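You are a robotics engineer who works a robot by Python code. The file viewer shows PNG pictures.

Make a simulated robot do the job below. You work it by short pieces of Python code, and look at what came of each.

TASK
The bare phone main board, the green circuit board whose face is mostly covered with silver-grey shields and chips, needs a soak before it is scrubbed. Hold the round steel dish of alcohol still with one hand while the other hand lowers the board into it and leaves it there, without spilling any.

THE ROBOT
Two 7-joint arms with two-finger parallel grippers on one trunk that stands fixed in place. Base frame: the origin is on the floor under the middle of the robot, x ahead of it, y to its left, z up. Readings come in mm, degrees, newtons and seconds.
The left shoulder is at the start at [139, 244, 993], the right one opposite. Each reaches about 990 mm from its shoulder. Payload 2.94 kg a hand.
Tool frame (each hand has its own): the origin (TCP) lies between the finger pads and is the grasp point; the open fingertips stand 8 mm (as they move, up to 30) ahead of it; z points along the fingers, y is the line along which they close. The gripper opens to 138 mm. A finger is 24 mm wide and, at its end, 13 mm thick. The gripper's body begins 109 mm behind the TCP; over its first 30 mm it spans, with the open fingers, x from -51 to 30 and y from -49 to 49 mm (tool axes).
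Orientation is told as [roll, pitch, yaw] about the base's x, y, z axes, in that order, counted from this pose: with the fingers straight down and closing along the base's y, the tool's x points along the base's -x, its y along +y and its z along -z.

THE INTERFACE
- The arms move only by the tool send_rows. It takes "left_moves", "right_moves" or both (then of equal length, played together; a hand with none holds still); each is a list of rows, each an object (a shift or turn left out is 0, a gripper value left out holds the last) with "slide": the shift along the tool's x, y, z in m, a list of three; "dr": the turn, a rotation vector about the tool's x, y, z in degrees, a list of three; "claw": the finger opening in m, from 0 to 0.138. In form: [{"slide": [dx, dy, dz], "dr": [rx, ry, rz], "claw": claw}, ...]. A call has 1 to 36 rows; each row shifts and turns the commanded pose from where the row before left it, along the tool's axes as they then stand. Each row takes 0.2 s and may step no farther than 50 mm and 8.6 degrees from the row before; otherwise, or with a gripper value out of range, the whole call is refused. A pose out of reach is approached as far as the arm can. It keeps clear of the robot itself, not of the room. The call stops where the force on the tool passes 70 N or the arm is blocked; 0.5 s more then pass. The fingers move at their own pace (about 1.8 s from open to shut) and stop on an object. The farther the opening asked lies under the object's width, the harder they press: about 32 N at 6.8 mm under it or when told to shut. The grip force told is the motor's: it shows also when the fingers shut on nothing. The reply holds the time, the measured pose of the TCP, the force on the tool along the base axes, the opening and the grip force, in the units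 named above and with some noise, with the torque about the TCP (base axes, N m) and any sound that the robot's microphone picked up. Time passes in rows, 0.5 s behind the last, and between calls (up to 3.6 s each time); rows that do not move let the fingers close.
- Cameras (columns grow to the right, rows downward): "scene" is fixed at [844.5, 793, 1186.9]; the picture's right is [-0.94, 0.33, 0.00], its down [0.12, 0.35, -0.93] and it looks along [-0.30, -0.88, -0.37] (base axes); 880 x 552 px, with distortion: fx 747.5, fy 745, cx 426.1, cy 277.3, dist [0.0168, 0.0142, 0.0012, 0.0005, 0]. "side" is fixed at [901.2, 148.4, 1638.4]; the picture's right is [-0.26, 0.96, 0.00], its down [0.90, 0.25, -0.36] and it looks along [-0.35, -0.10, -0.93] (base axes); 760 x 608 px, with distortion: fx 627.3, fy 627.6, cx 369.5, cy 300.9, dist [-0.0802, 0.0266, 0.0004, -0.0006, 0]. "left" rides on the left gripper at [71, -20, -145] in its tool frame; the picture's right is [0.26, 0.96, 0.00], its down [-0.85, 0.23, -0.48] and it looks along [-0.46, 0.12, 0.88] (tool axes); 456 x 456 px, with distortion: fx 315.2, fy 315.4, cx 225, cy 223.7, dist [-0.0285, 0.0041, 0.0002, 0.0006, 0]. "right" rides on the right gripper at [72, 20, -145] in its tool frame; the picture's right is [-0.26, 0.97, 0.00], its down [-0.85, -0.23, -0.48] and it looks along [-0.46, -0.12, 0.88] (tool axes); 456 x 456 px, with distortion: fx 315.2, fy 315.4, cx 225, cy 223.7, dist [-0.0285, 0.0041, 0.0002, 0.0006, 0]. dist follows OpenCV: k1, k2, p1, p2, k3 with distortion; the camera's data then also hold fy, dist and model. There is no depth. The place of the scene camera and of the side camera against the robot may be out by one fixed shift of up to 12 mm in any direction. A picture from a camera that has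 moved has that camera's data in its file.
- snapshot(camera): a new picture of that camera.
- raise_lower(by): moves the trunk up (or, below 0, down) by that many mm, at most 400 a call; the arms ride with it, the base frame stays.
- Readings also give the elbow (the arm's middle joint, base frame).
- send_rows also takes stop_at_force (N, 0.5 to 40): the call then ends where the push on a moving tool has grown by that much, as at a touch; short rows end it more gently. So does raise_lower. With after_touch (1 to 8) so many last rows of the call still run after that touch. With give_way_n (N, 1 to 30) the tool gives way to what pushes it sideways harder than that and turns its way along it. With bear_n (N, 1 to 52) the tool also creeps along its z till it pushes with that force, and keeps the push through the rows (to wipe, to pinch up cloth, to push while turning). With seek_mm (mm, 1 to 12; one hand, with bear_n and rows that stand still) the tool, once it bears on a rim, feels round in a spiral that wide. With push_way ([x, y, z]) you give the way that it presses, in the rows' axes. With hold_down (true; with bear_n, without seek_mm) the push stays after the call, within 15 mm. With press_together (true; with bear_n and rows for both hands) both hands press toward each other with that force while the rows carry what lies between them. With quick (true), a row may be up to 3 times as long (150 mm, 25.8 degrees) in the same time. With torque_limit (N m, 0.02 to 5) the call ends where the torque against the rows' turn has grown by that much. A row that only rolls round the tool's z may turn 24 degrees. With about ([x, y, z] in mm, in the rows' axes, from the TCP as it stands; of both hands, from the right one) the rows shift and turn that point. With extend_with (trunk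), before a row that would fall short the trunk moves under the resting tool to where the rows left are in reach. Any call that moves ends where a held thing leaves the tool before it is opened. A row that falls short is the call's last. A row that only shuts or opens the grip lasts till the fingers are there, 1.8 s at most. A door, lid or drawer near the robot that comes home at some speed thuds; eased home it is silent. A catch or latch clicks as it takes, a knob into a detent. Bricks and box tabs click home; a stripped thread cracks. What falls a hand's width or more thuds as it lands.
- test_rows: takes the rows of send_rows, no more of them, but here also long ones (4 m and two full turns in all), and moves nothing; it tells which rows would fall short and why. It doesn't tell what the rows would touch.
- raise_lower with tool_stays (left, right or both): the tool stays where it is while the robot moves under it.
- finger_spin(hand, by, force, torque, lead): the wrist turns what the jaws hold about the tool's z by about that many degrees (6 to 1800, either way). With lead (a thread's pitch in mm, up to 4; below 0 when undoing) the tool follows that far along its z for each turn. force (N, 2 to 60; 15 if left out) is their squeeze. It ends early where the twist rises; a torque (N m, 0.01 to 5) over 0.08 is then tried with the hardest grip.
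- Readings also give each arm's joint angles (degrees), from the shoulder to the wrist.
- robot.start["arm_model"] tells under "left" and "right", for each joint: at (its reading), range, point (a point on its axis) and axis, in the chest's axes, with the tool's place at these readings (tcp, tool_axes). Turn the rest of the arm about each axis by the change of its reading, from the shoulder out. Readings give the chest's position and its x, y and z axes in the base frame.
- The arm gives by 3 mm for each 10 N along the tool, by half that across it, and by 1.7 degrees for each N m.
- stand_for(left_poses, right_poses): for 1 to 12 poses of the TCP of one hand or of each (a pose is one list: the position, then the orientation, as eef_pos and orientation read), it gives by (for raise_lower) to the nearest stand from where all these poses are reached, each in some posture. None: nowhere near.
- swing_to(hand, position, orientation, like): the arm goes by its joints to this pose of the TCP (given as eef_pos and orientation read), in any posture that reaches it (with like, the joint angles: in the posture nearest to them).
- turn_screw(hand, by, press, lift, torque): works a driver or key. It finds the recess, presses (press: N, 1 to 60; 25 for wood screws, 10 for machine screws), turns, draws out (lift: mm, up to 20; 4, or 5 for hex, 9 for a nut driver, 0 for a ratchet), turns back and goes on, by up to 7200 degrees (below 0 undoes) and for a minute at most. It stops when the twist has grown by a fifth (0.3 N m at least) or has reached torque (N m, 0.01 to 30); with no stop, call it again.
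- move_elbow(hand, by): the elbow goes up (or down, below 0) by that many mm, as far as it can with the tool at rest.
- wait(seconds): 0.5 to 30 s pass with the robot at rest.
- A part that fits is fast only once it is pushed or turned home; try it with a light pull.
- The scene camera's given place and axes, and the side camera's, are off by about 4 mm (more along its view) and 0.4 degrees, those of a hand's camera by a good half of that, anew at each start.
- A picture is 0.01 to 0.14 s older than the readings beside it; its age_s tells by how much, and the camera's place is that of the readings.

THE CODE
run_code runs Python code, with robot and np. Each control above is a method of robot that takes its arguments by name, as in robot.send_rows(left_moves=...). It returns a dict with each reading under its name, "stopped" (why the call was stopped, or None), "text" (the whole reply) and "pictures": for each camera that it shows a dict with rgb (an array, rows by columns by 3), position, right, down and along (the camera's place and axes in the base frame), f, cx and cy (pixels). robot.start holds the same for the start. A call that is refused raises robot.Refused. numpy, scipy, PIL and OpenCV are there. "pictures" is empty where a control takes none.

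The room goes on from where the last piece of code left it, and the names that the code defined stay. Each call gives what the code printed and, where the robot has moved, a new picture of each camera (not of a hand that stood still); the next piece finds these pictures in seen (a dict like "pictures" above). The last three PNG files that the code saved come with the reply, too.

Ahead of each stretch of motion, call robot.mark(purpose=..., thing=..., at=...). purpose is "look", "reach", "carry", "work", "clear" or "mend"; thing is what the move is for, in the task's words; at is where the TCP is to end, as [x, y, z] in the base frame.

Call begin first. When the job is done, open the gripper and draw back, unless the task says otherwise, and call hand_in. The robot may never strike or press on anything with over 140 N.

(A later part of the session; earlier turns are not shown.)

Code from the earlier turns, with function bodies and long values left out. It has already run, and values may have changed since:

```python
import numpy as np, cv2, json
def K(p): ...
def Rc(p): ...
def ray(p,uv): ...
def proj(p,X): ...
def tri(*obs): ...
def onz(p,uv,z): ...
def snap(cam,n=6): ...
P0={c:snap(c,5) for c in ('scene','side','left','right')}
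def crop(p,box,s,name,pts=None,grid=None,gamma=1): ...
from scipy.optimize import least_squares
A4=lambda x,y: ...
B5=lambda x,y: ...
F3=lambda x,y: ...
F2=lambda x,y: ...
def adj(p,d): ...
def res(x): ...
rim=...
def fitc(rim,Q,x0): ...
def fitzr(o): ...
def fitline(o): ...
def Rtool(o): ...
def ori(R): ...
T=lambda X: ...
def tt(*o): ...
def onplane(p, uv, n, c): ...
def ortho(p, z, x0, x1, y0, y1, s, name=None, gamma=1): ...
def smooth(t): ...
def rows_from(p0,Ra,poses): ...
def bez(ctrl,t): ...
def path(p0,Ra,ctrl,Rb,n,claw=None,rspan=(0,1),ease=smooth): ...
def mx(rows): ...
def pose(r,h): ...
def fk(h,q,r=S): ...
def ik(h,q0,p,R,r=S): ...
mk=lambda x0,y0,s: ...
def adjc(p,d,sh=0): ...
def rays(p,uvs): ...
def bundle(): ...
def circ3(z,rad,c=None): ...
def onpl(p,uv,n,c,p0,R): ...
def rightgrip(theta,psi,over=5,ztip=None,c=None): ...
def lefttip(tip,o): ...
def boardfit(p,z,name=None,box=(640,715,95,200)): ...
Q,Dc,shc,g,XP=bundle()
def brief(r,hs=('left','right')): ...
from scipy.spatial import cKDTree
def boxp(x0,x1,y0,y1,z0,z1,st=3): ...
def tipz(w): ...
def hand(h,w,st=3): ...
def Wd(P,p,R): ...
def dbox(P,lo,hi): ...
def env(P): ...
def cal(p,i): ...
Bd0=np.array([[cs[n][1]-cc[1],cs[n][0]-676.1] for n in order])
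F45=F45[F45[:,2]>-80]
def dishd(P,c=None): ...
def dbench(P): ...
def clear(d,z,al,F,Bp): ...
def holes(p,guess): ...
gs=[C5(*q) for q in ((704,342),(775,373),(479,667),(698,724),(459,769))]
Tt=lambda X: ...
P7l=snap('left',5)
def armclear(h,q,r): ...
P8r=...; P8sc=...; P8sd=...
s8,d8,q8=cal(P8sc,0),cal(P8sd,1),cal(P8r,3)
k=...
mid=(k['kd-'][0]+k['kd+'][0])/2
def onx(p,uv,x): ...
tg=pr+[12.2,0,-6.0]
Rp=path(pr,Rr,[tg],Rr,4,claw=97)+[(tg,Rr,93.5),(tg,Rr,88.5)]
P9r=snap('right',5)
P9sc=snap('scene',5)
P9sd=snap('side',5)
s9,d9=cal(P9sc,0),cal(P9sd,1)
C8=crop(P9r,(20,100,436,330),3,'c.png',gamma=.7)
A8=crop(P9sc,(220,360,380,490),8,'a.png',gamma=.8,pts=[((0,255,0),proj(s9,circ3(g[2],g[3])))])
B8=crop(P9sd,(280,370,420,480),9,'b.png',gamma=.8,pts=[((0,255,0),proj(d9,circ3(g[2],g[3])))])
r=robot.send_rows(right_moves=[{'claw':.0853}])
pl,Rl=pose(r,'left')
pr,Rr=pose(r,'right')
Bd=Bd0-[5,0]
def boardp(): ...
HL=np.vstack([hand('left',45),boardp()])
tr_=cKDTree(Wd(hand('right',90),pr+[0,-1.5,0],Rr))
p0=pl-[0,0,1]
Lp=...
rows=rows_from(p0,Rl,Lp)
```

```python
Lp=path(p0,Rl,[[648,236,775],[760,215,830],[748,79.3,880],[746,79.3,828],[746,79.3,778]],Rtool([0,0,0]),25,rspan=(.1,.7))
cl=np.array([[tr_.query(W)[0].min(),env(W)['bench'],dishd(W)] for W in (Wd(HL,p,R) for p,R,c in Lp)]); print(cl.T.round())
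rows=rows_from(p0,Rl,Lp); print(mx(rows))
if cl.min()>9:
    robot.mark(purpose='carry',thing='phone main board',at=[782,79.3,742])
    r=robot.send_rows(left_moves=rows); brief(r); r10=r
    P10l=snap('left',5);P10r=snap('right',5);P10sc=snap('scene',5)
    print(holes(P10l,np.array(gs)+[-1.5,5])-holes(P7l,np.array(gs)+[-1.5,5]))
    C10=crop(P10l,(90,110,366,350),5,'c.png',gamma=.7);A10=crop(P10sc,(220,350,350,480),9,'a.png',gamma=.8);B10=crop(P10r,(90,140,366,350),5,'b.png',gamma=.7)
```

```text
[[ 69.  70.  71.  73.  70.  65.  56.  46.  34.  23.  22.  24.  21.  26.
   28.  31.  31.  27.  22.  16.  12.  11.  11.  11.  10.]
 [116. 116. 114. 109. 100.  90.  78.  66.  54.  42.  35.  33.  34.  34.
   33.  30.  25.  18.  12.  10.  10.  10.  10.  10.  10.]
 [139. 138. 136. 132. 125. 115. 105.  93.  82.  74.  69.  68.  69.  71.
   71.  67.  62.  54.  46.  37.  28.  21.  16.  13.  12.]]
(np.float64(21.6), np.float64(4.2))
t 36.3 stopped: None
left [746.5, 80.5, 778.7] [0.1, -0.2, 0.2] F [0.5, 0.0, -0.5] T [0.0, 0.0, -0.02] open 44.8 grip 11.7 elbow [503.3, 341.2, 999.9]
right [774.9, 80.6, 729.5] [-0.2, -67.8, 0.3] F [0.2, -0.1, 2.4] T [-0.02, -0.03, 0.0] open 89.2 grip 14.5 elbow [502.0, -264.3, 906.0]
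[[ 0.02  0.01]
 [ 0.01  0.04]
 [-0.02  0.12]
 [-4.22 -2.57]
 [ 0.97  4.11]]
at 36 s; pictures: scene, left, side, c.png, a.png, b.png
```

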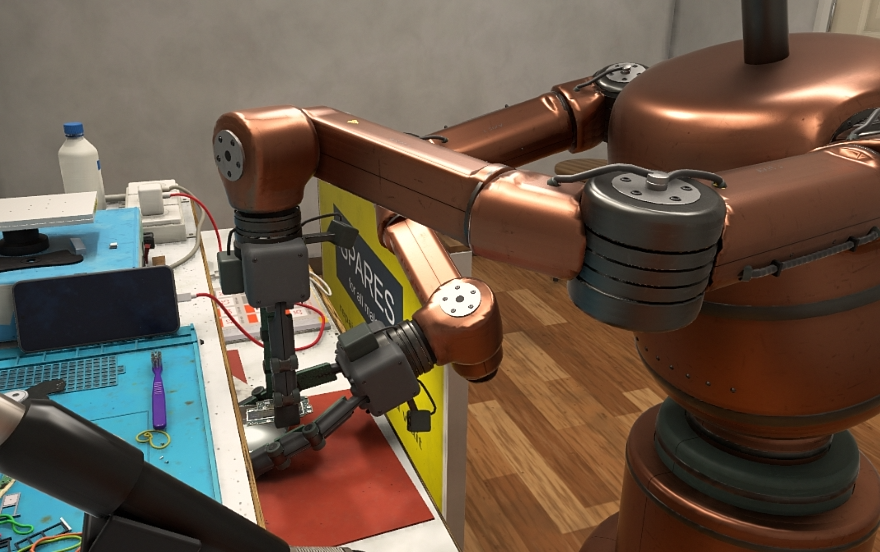

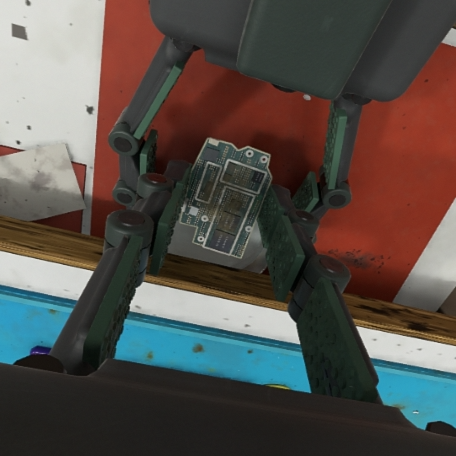

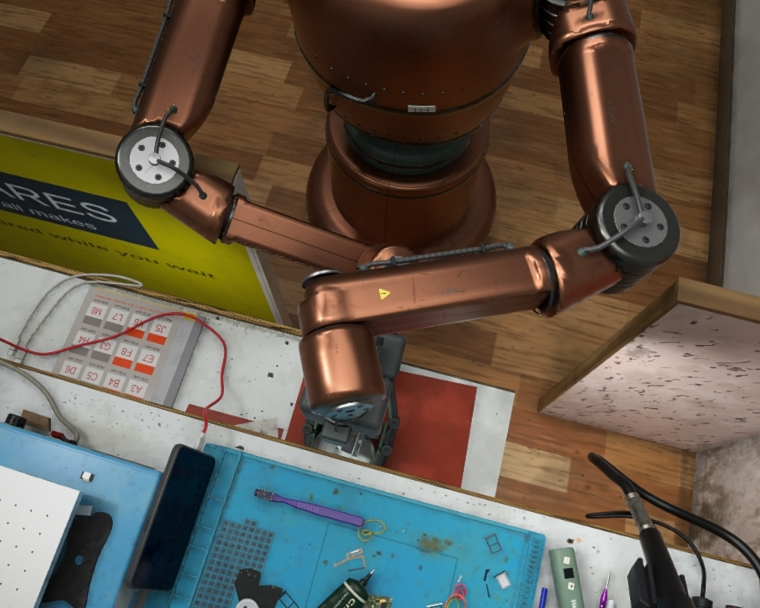

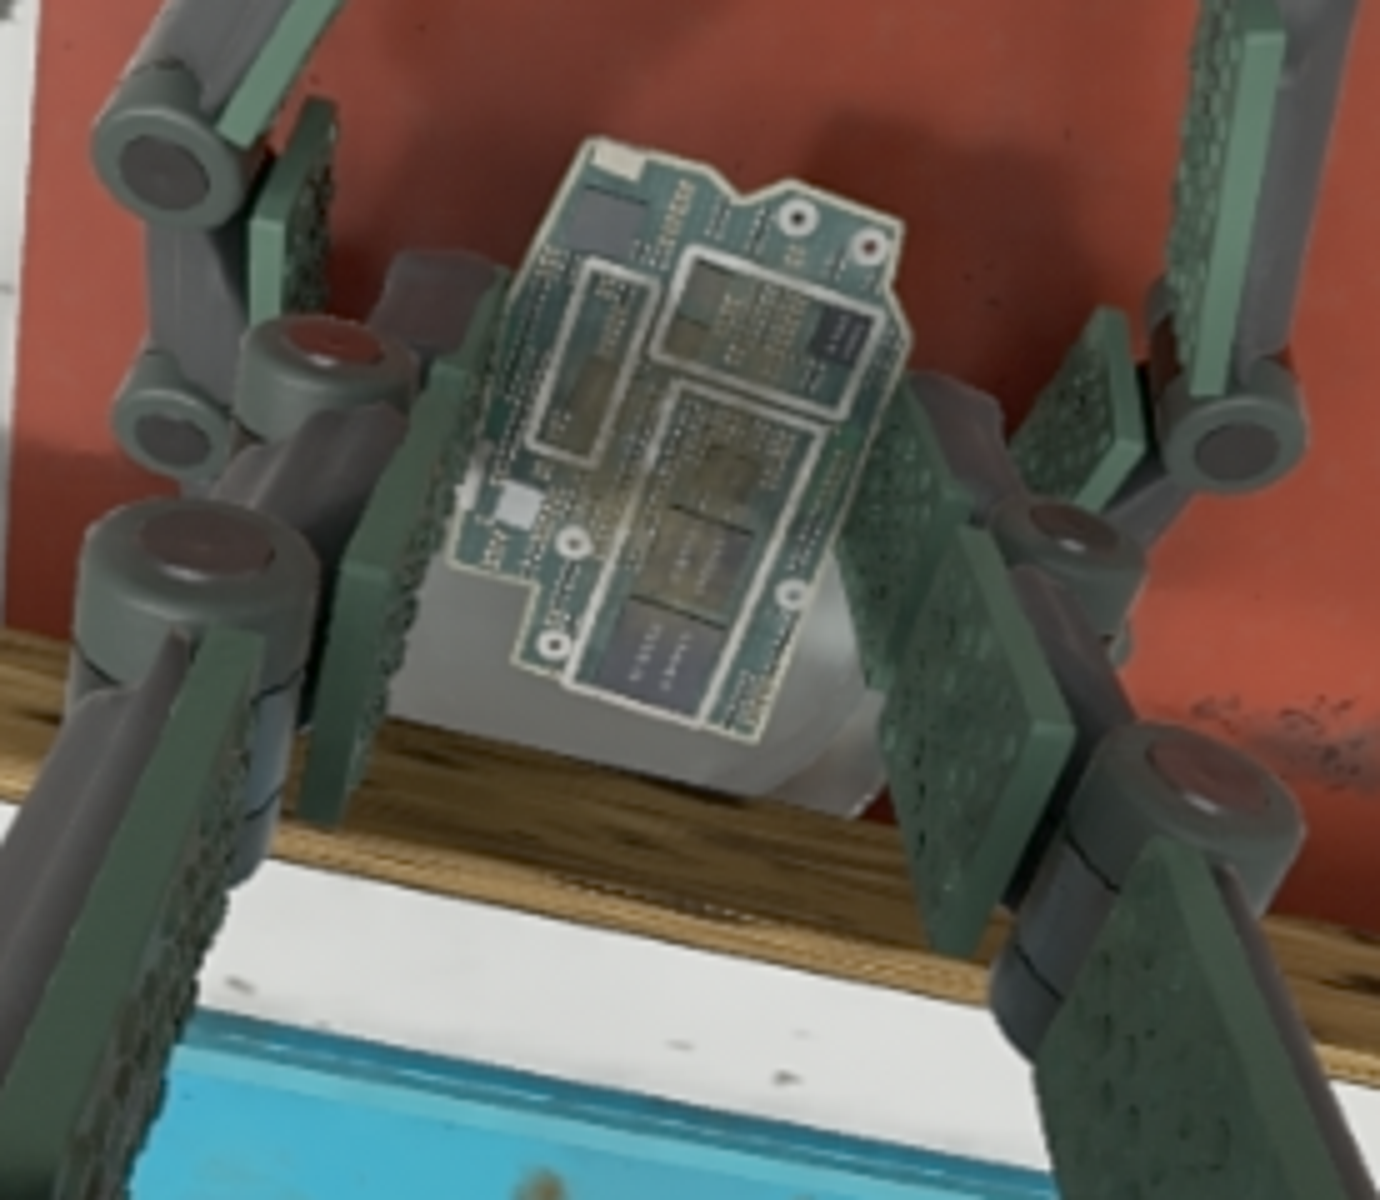

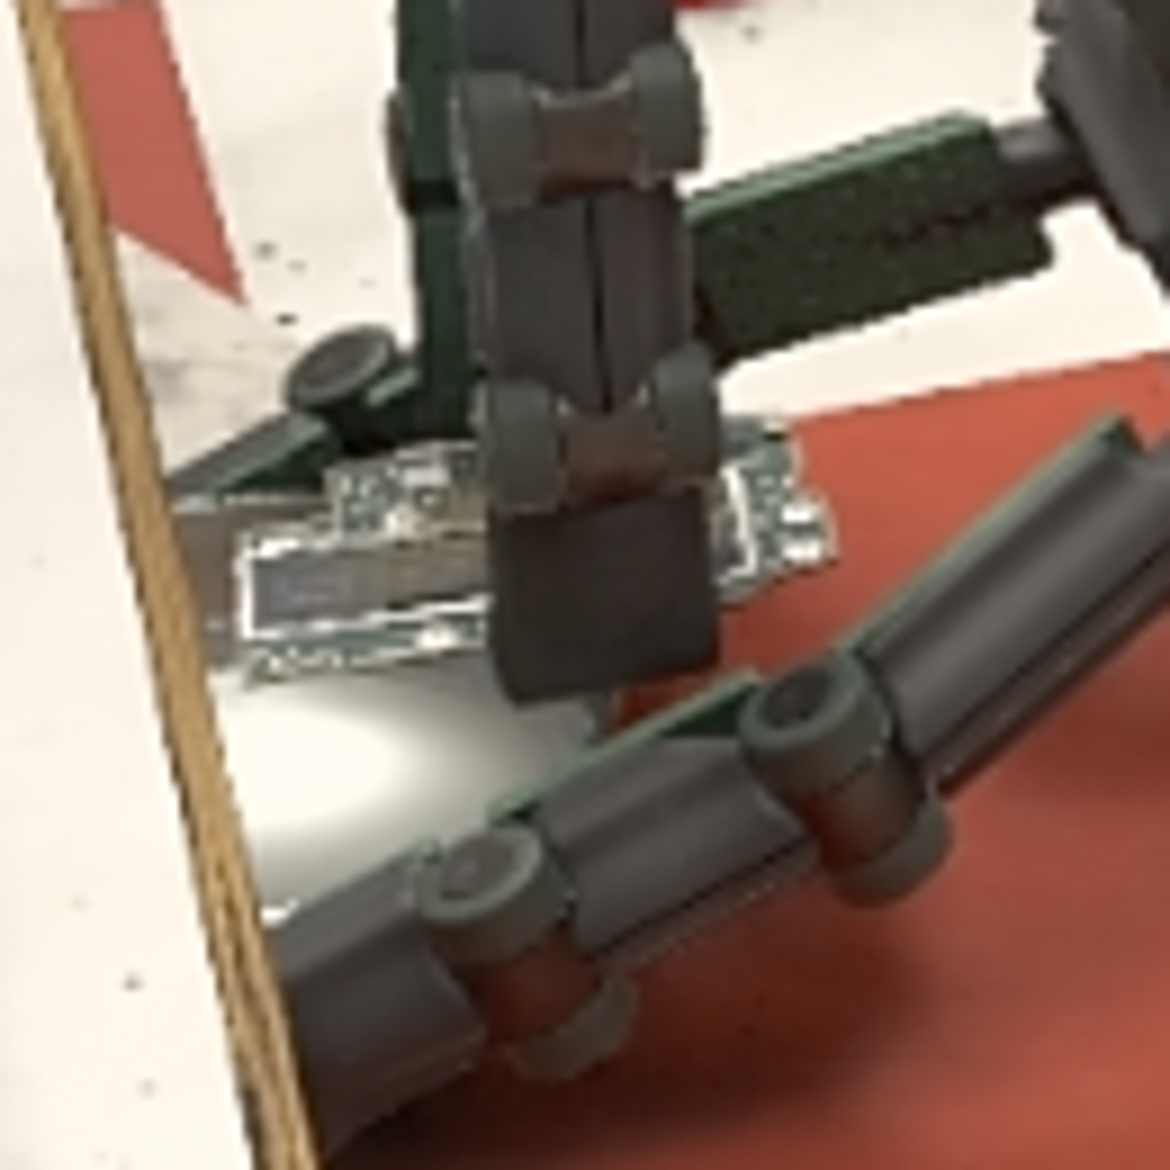

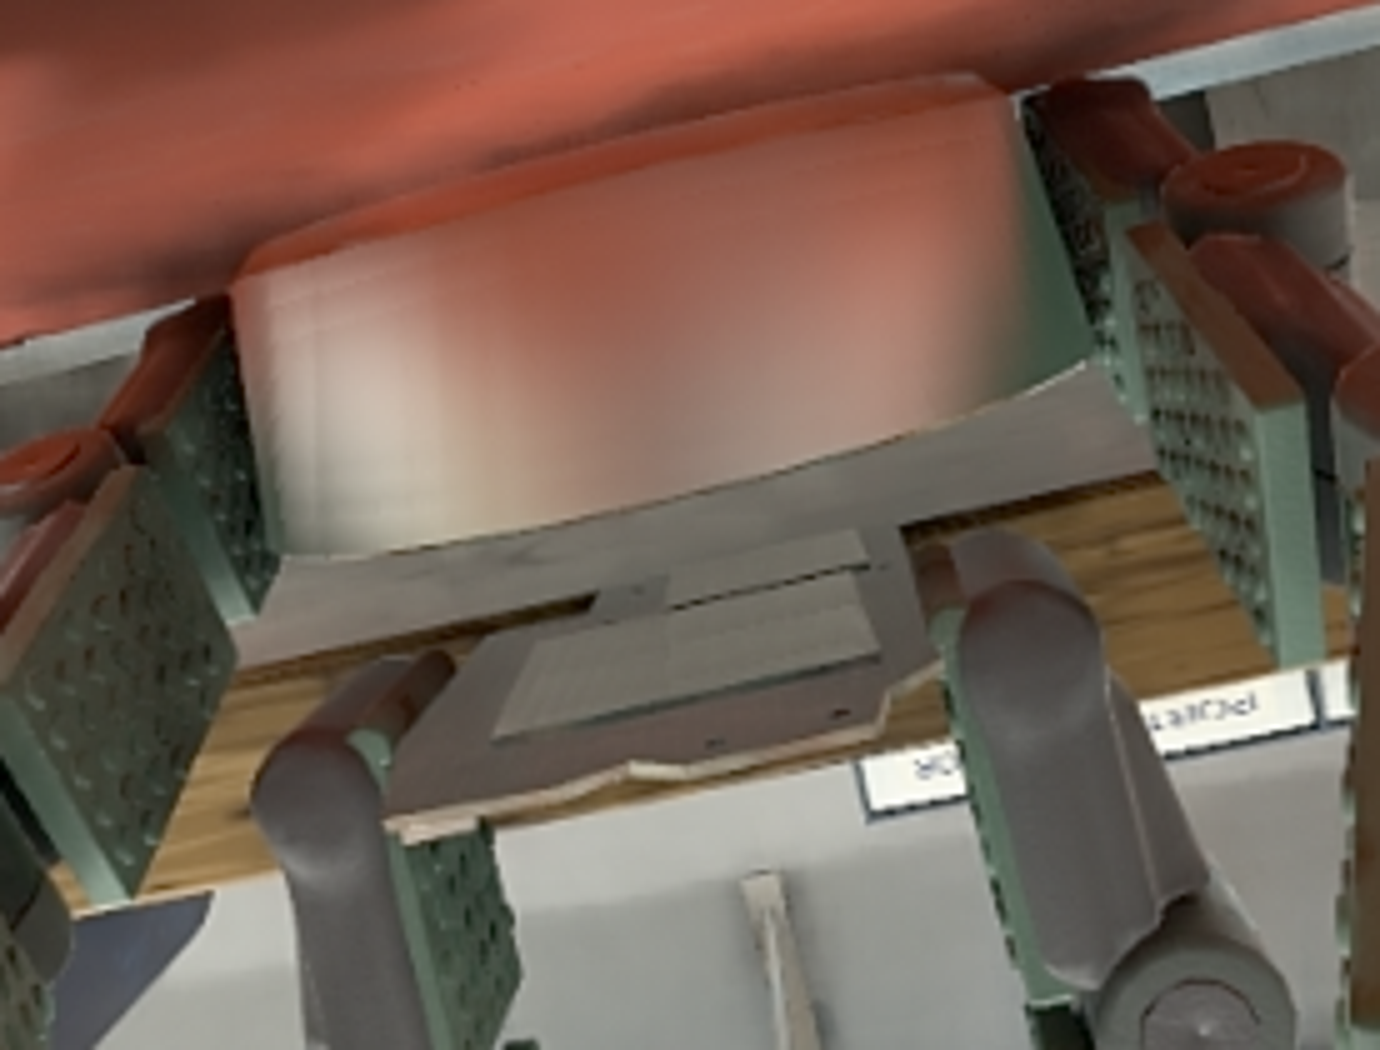

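```python
l10,s10,q10=cal(P10l,2),cal(P10sc,0),cal(P10r,3)
pl,Rl=pose(r,'left')
print('right knuckles (scene+side)',[tri((s9,A8(*a)),(d9,B8(*b))) for a,b in (((304,243),(241,528)),((424,697),(960,724)),((555,104),(296,279)),((713,544),(1029,481)))])
print('right knuckles (scene+left)',[tri((s9,A8(*a)),(l10,C10(*b))) for a,b in (((304,243),(172,438)),((555,104),(165,170)),((713,544),(1232,446)))])
print('right knuckles (side+left)',[tri((d9,B8(*a)),(l10,C10(*b))) for a,b in (((241,528),(172,438)),((296,279),(165,170)),((1029,481),(1232,446)))])
bb={'bc1':tri((l10,C10(757,745)),(s10,A10(246,683))),'bc2':tri((l10,C10(590,135)),(s10,A10(786,421)),(q10,B10(392,832))),'bc5':tri((l10,C10(905,222)),(s10,A10(838,556)),(q10,B10(884,733))),'bc3':tri((l10,C10(447,567)),(s10,A10(325,462)),(q10,B10(483,639)))}
for n in bb: print(n,bb[n],((bb[n][0]-pl)@Rl).round(1))
print('circle centre',(bb['bc1'][0]+bb['bc2'][0])/2)
print('right cam: rim sides',onx(q10,B10(283,553),777),onx(q10,B10(1088,362),782),'rim front',onx(q10,B10(680,497),744),'bench low',onx(q10,B10(1020,500),796),onx(q10,B10(400,635),796))
print('left tips near side: outer',onx(q10,B10(252,800),736),onx(q10,B10(1102,630),736),'inner',onx(q10,B10(390,760),734.5),onx(q10,B10(928,635),734.5),'bottom',onx(q10,B10(1025,582),735.5),onx(q10,B10(320,735),735.5))
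print('under shields',onx(q10,B10(493,738),725),onx(q10,B10(880,652),725),onx(q10,B10(860,529),780))
def ony(p,uv,y):
    o,d=ray(p,uv); return (o+d*(y-o[1])/d[1]).round(1)
print('scene: +y finger knuckle ends',ony(s10,A10(474,440),116.5),ony(s10,A10(722,430),116.5),'mid kn',ony(s10,A10(452,130),116.5),ony(s10,A10(706,120),116.5),'tip',ony(s10,A10(497,670),110),ony(s10,A10(720,650),110))
def dishshift(p,ref=P0['scene']):
    return None
print('bench edge by left cam',onz(l10,C10(640,768),752.8),onz(l10,C10(640,895),777.8),onz(l10,C10(640,927),777.8))
```

```text
right knuckles (scene+side) [(array([768.3,  20.3, 744.4]), [0.3, 0.3]), (array([768.5, 137.9, 744.4]), [0.5, 0.5]), (array([730.8,  19.3, 759.9]), [0.5, 0.5]), (array([731.3, 139. , 759.7]), [0.2, 0.2])]
right knuckles (scene+left) [(array([768.5,  24. , 746.3]), [0.4, 0.4]), (array([731.2,  23.1, 761.5]), [0.7, 0.7]), (array([731.1, 141.6, 761.1]), [0.9, 0.9])]
right knuckles (side+left) [(array([768.4,  22.2, 745.4]), [1.8, 1.8]), (array([730.7,  21.2, 760. ]), [1.8, 1.8]), (array([730.6, 140. , 762.6]), [1.4, 1.4])]
bc1 (array([789.1, 104.1, 752.6]), [0.7, 0.7]) [-42.6  23.4  26.3]
bc2 (array([718.3,  63.5, 752.1]), [1.2, 1.6, 2.1]) [ 28.4 -16.9  26.5]
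bc5 (array([718.7,  98.7, 753.1]), [1.6, 1.3, 1.5]) [27.8 18.3 25.5]
bc3 (array([773.8,  57.9, 752.4]), [2.3, 1.1, 2.1]) [-27.1 -22.7  26.4]
circle centre [753.7   83.8  752.35]
right cam: rim sides [777.   35.4 739.2] [782.  124.4 739.1] rim front [744.   84.  738.1] bench low [796.  115.4 754.6] [796.   39.3 754.4]
left tips near side: outer [736.   43.6 754.1] [736.  114.9 754.6] inner [734.5  56.8 752.7] [734.5 101.7 751.7] bottom [735.5 109.9 749.4] [735.5  51.1 749.7]
under shields [725.   68.5 750.1] [725.   98.  749.7] [780.   97.1 750.9]
scene: +y finger knuckle ends [763.  116.5 787.3] [735.1 116.5 783.1] mid kn [762.6 116.5 827. ] [734.6 116.5 823.3] tip [761.9 110.  752.5] [736.2 110.  749.8]
bench edge by left cam [795.77  90.47 752.8 ] [795.89  91.07 777.8 ] [800.6   92.29 777.8 ]
at 36 s; pictures: none, as the robot has not moved
```

```python
from scipy.interpolate import PchipInterpolator
DX=789.6-2.5   # left TCP reading at which the finger centre is on the dish's axis
def lpose(d,z,al,y):
    R=Rtool([0,-al,0]); return np.array([DX+d,y,z])-30.3*R[:,2],R
def lstate(r):
    p,R=pose(r,'left'); t=p+30.3*R[:,2]; return np.array([t[0]-DX,t[2],-r['left_orientation'][1],t[1]])
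st=lstate(r); print(st)
kn=np.array([st,[-39.3,744.3,0,80.4],[-33,742.2,0,80.4],[-20,742,2,80.4],[-11,741.3,5.3,80.4],[-7.8,739.6,7,80.4]])
f=PchipInterpolator([0,2,4,7,10,12],kn)
Lp=[(*lpose(*f(i)),None) for i in range(1,13)]
def boardp():
    P=np.vstack([np.linspace(a,b,12) for a,b in zip(Bd,np.roll(Bd,-1,0))])
    return np.vstack([np.c_[P,np.full(len(P),z)] for z in (25,27.3)])
Bp=boardp()
def report(Lp,F=F45):
    for p,R,c in Lp:
        pp=p+[2.5,-1.6,0]; f_=Wd(F,pp,R); b=Wd(Bp,pp,R)
        print(p.round(1),'finger-bench %.1f finger-dish %.1f board-bench %.1f board-dish %.1f right %.1f'%(dbench(f_),dishd(f_),dbench(b),dishd(b),tr_.query(Wd(hand('left',47),pp,R))[0].min()))
report(Lp)
rows=rows_from(*pose(r,'left'),Lp); print(mx(rows))
robot.mark(purpose='carry',thing='phone main board',at=[778,80.4,741])
r=robot.send_rows(left_moves=rows,stop_at_force=3.5); brief(r); print(lstate(r))
def look():
    global Pl,Pr,Ps,ql,qr,qs
    Pl=snap('left',4);Pr=snap('right',4);Ps=snap('scene',4); ql,qr,qs=cal(Pl,2),cal(Pr,3),cal(Ps,0)
    return crop(Pl,(110,90,346,310),5,'c.png',gamma=.7),crop(Ps,(205,365,315,480),10,'a.png',gamma=.8),crop(Pr,(90,140,366,350),5,'b.png',gamma=.7)
Cl,As,Br=look()
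```

```text
[-40.49 748.4    0.2   80.55]
[746.9  80.4 776.4] finger-bench 33.7 finger-dish 9.9 board-bench 6.7 board-dish 12.6 right 9.6
[747.8  80.4 774.6] finger-bench 32.8 finger-dish 8.1 board-bench 6.5 board-dish 10.8 right 9.5
[750.3  80.4 773.2] finger-bench 30.3 finger-dish 6.8 board-bench 5.5 board-dish 9.4 right 9.5
[754.1  80.4 772.5] finger-bench 26.5 finger-dish 6.0 board-bench 5.3 board-dish 8.7 right 9.6
[758.1  80.4 772.4] finger-bench 22.5 finger-dish 5.9 board-bench 5.1 board-dish 8.6 right 9.6
[762.4  80.4 772.4] finger-bench 18.2 finger-dish 5.7 board-bench 4.6 board-dish 8.3 right 9.8
[766.   80.4 772.3] finger-bench 14.6 finger-dish 5.4 board-bench 4.1 board-dish 7.8 right 9.8
[769.   80.4 772.1] finger-bench 11.6 finger-dish 5.1 board-bench 3.5 board-dish 6.9 right 9.9
[771.4  80.4 771.8] finger-bench 8.8 finger-dish 4.7 board-bench 2.9 board-dish 5.9 right 9.9
[773.3  80.4 771.5] finger-bench 6.5 finger-dish 4.7 board-bench 2.5 board-dish 5.0 right 9.9
[774.7  80.4 770.8] finger-bench 4.9 finger-dish 4.7 board-bench 2.5 board-dish 4.2 right 10.0
[775.6  80.4 769.7] finger-bench 3.9 finger-dish 4.5 board-bench 3.0 board-dish 3.7 right 9.9
(np.float64(4.3), np.float64(1.2))
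t 39.3 stopped: None
left [776.6, 81.0, 768.6] [0.1, -6.7, 0.2] F [0.0, 0.1, 0.7] T [0.0, 0.0, -0.02] open 44.8 grip 11.8 elbow [501.7, 339.4, 992.0]
right [775.0, 80.5, 729.5] [-0.2, -67.8, 0.3] F [-1.0, -0.6, 2.4] T [0.02, -0.01, 0.0] open 89.2 grip 14.1 elbow [502.0, -264.3, 906.0]
[ -6.97 738.51   6.7   81.07]
at 39 s; pictures: scene, left, side, c.png, a.png, b.png
```

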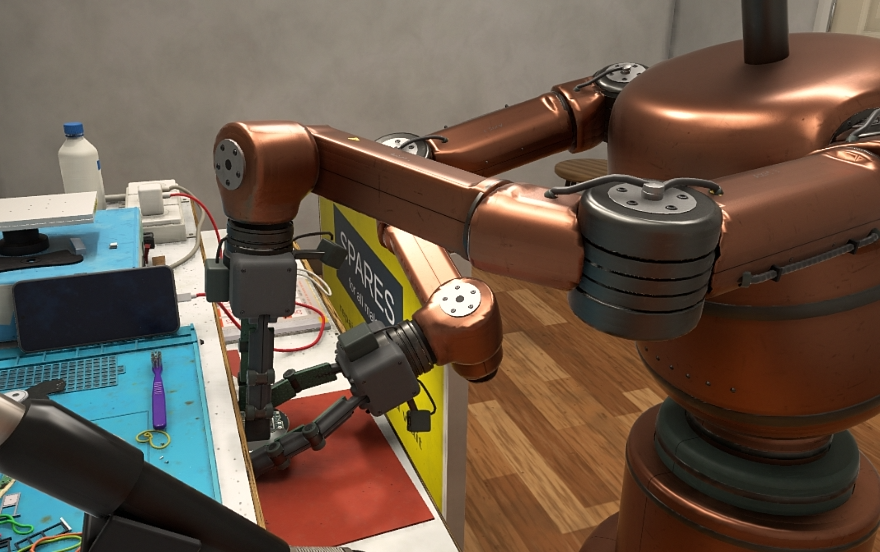

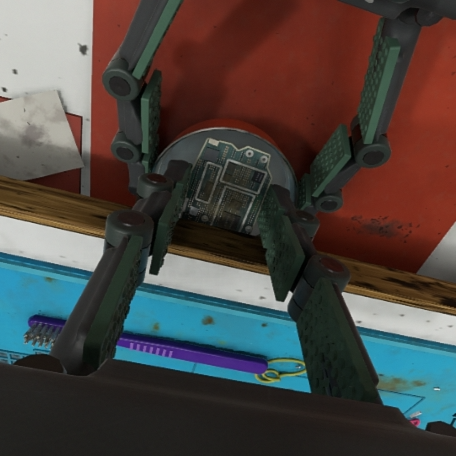

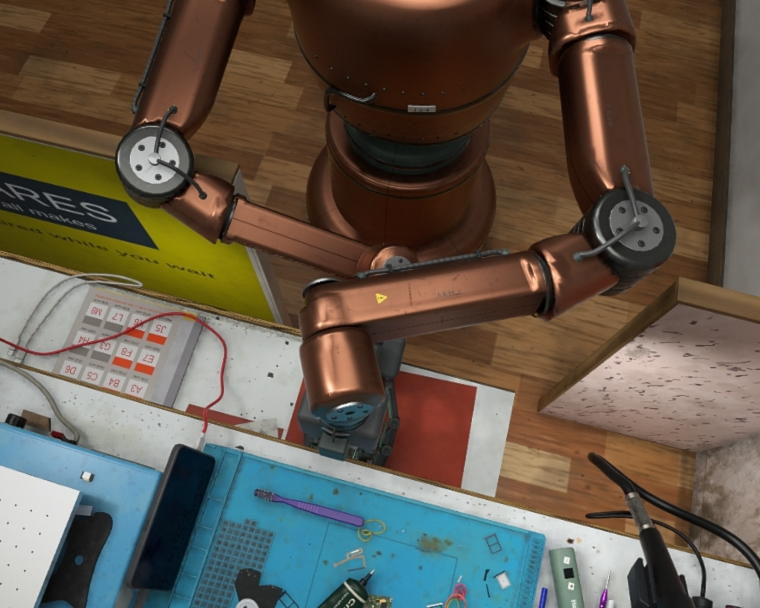

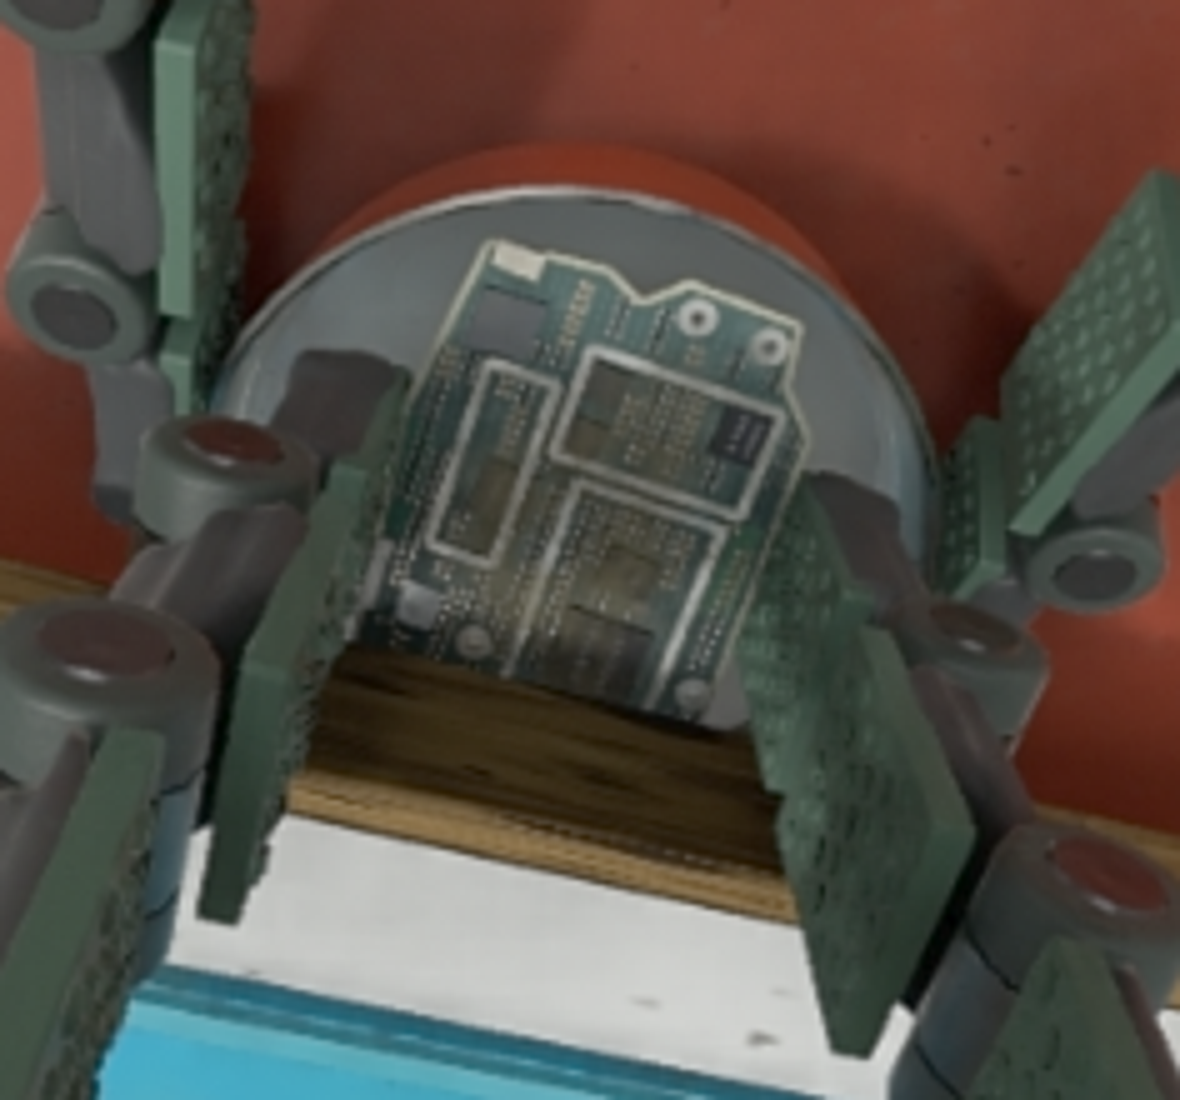

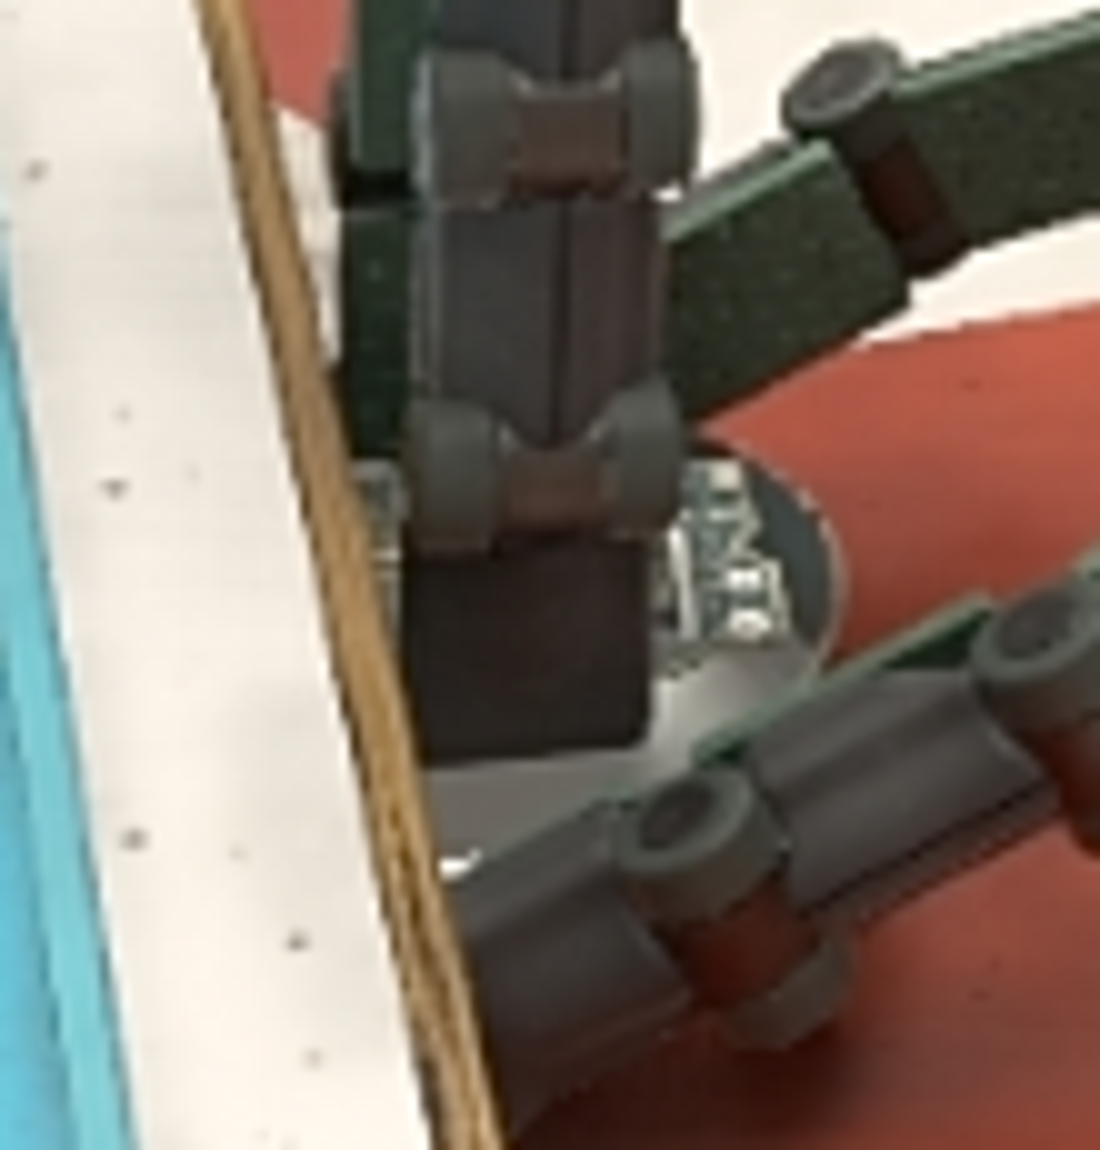

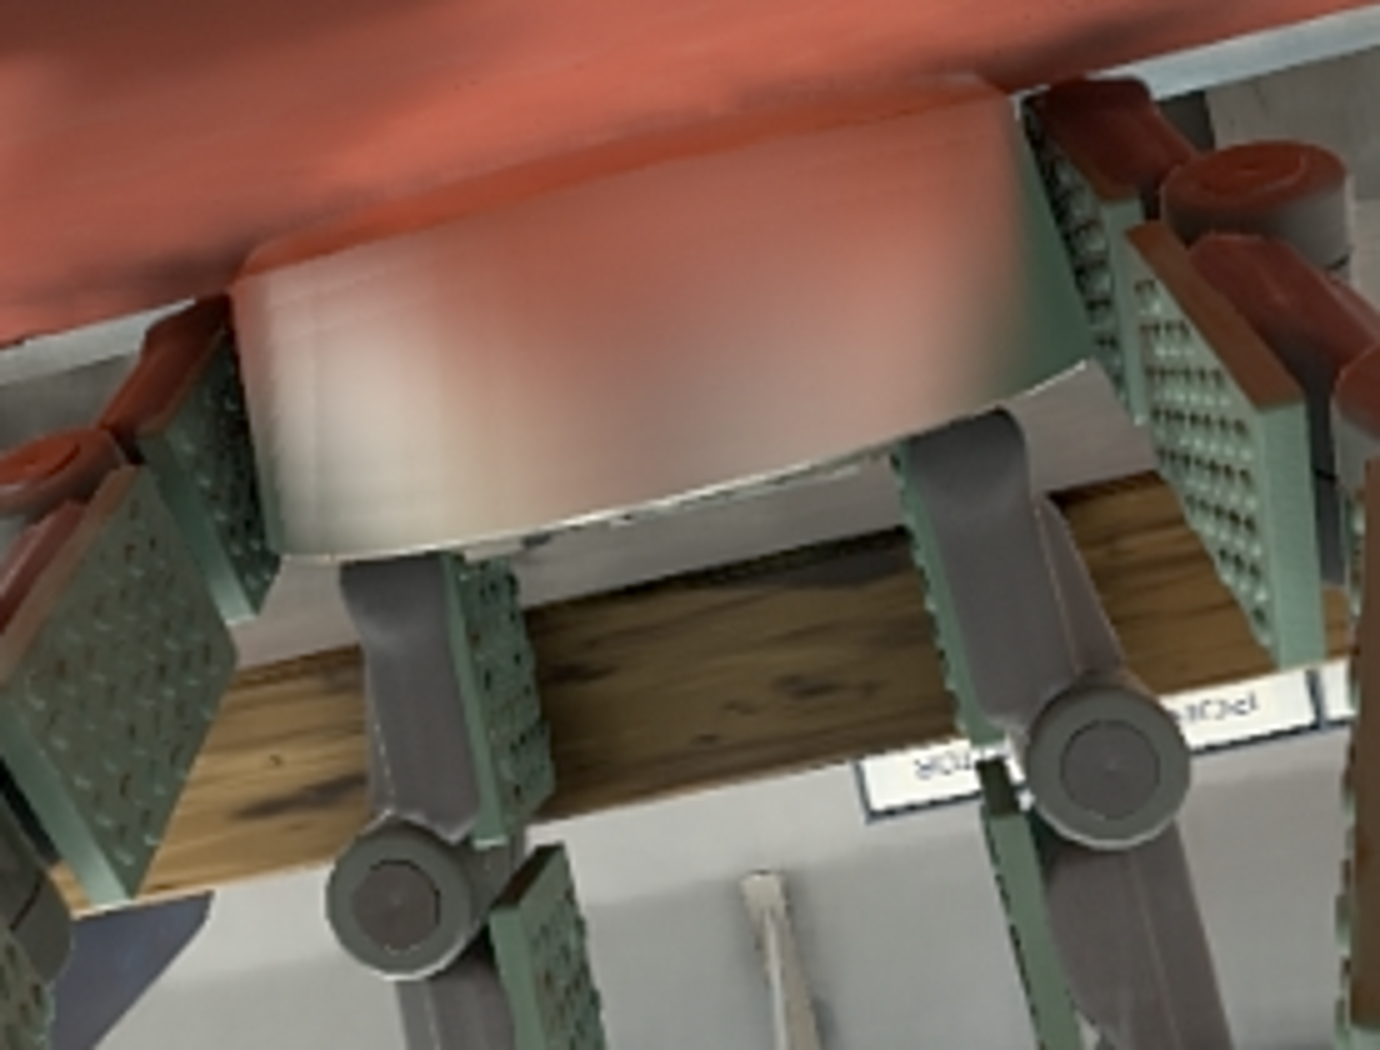

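```python
rp=[Cl(*q) for q in ((218,390),(250,322),(330,254),(420,211),(500,193),(570,190),(660,203),(740,235),(820,287),(880,355),(925,440),(938,500))]
W=np.array([onz(ql,u,736.3)[:2] for u in rp])
f_=least_squares(lambda x:np.linalg.norm(W-x[:2],axis=1)-x[2],[790,80,45]); print(f_.x,f_.fun.std())
f2=least_squares(lambda x:np.linalg.norm(W-x[:2],axis=1)-45.5,[790,80]); c=f2.x; print(c)
pl,Rl=pose(r,'left')
pl10,Rl10=pose(r10,'left')
for n in bb:
    X=pl+Rl@((bb[n][0]-pl10)@Rl10); print(n,X.round(1),(X[:2]-c).round(1),np.linalg.norm(X[:2]-c).round(1))
for n,u,z in (('bc2',(487,238),738.8),('bc5',(803,326),738.8),('padA',(408,372),738),('padB',(803,474),738),('outA',(296,356),741),('outB',(897,508),741)):
    X=onz(ql,Cl(*u),z); print(n,(X[:2]-c).round(1),np.linalg.norm(X[:2]-c).round(1))
print('knuckles right cam',onx(qr,Br(398,903),765),onx(qr,Br(1110,769),765))
print('scene knuckle ends',ony(qs,As(405,480),116.5),ony(qs,As(682,450),116.5),'tip',ony(qs,As(402,690),110),ony(qs,As(652,700),110))
```

```text
[788.16  82.34  45.54] 0.24737169346405727
[788.11  82.33]
bc1 [821.9 104.6 747.5] [33.8 22.3] 40.5
bc2 [751.6  64.  739. ] [-36.5 -18.3] 40.9
bc5 [751.9  99.2 740. ] [-36.2  16.9] 40.0
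bc3 [806.7  58.4 745.6] [ 18.6 -23.9] 30.3
bc2 [-37.7 -17.9] 41.8
bc5 [-37.6  17.6] 41.5
padA [-19.9 -22.9] 30.4
padB [-20.1  24. ] 31.3
outA [-19.8 -35.1] 40.3
outB [-20.4  35.1] 40.6
knuckles right cam [765.   42.3 776.1] [765.  115.9 776.7]
scene knuckle ends [791.  116.5 776.4] [763.4 116.5 774.2] tip [793.  110.  747.6] [767.9 110.  740.9]
at 39 s; pictures: none, as the robot has not moved
```

```python
st=lstate(r); y=st[3]-.2
kn=np.array([st,[-6.2,733,6.7,y],[-5.4,723,6.5,y],[-5.2,715.5,5.2,y],[-5.4,711.5,4.2,y],[-5.5,709.8,3.8,y]])
f=PchipInterpolator([0,2,6,11,15,18],kn)
Lp=[(*lpose(*f(i)),None) for i in range(1,19)]
report(Lp[1::2])
pl,Rl=pose(r,'left')
rows=rows_from(*lpose(*st),Lp); print(mx(rows))
robot.mark(purpose='carry',thing='phone main board',at=Lp[-1][0].round(1).tolist())
r=robot.send_rows(left_moves=rows,stop_at_force=3); brief(r); print(lstate(r))
Cl,As,Br=look()
```

```text
[777.4  80.9 763.1] finger-bench 3.0 finger-dish 4.5 board-bench 9.8 board-dish 3.6 right 9.0
[777.9  80.9 757.7] finger-bench 2.8 finger-dish 4.1 board-bench 15.2 board-dish 3.7 right 8.6
[778.3  80.9 753.1] finger-bench 2.4 finger-dish 3.7 board-bench 19.9 board-dish 3.7 right 8.3
[778.6  80.9 749.7] finger-bench 2.3 finger-dish 3.5 board-bench 23.7 board-dish 3.5 right 6.5
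[779.   80.9 746.9] finger-bench 2.1 finger-dish 3.2 board-bench 26.9 board-dish 3.2 right 4.7
[779.3  80.9 744.5] finger-bench 2.0 finger-dish 3.1 board-bench 29.7 board-dish 2.9 right 3.8
[779.4  80.9 742.5] finger-bench 1.9 finger-dish 2.6 board-bench 32.1 board-dish 2.5 right 3.1
[779.5  80.9 741.1] finger-bench 1.9 finger-dish 1.6 board-bench 33.8 board-dish 2.1 right 3.0
[779.6  80.9 740. ] finger-bench 1.8 finger-dish 0.9 board-bench 35.0 board-dish 1.5 right 2.4
(np.float64(2.8), np.float64(0.3))
t 43.5 stopped: stopped in row 18 (left hand): the force on the tool changed by as much as was asked; the commanded pose now lies on the row's line, as far along as the tool got
left [780.0, 80.5, 741.6] [0.0, -3.8, 0.2] F [-0.2, -0.2, 1.6] T [0.03, 0.02, -0.02] open 44.8 grip 12.1 elbow [505.8, 328.6, 983.3]
right [775.0, 80.5, 729.4] [-0.2, -67.8, 0.3] F [0.3, 1.1, 2.0] T [-0.02, -0.03, -0.04] open 89.2 grip 14.5 elbow [502.0, -264.3, 906.0]
  > stopped in row 18 (left hand): the force on the tool changed by as much as was asked; the commanded pose now lies on the row's line, as far along as the tool got
[ -5.09 711.37   3.8   80.51]
at 44 s; pictures: scene, left, side, c.png, a.png, b.png
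```

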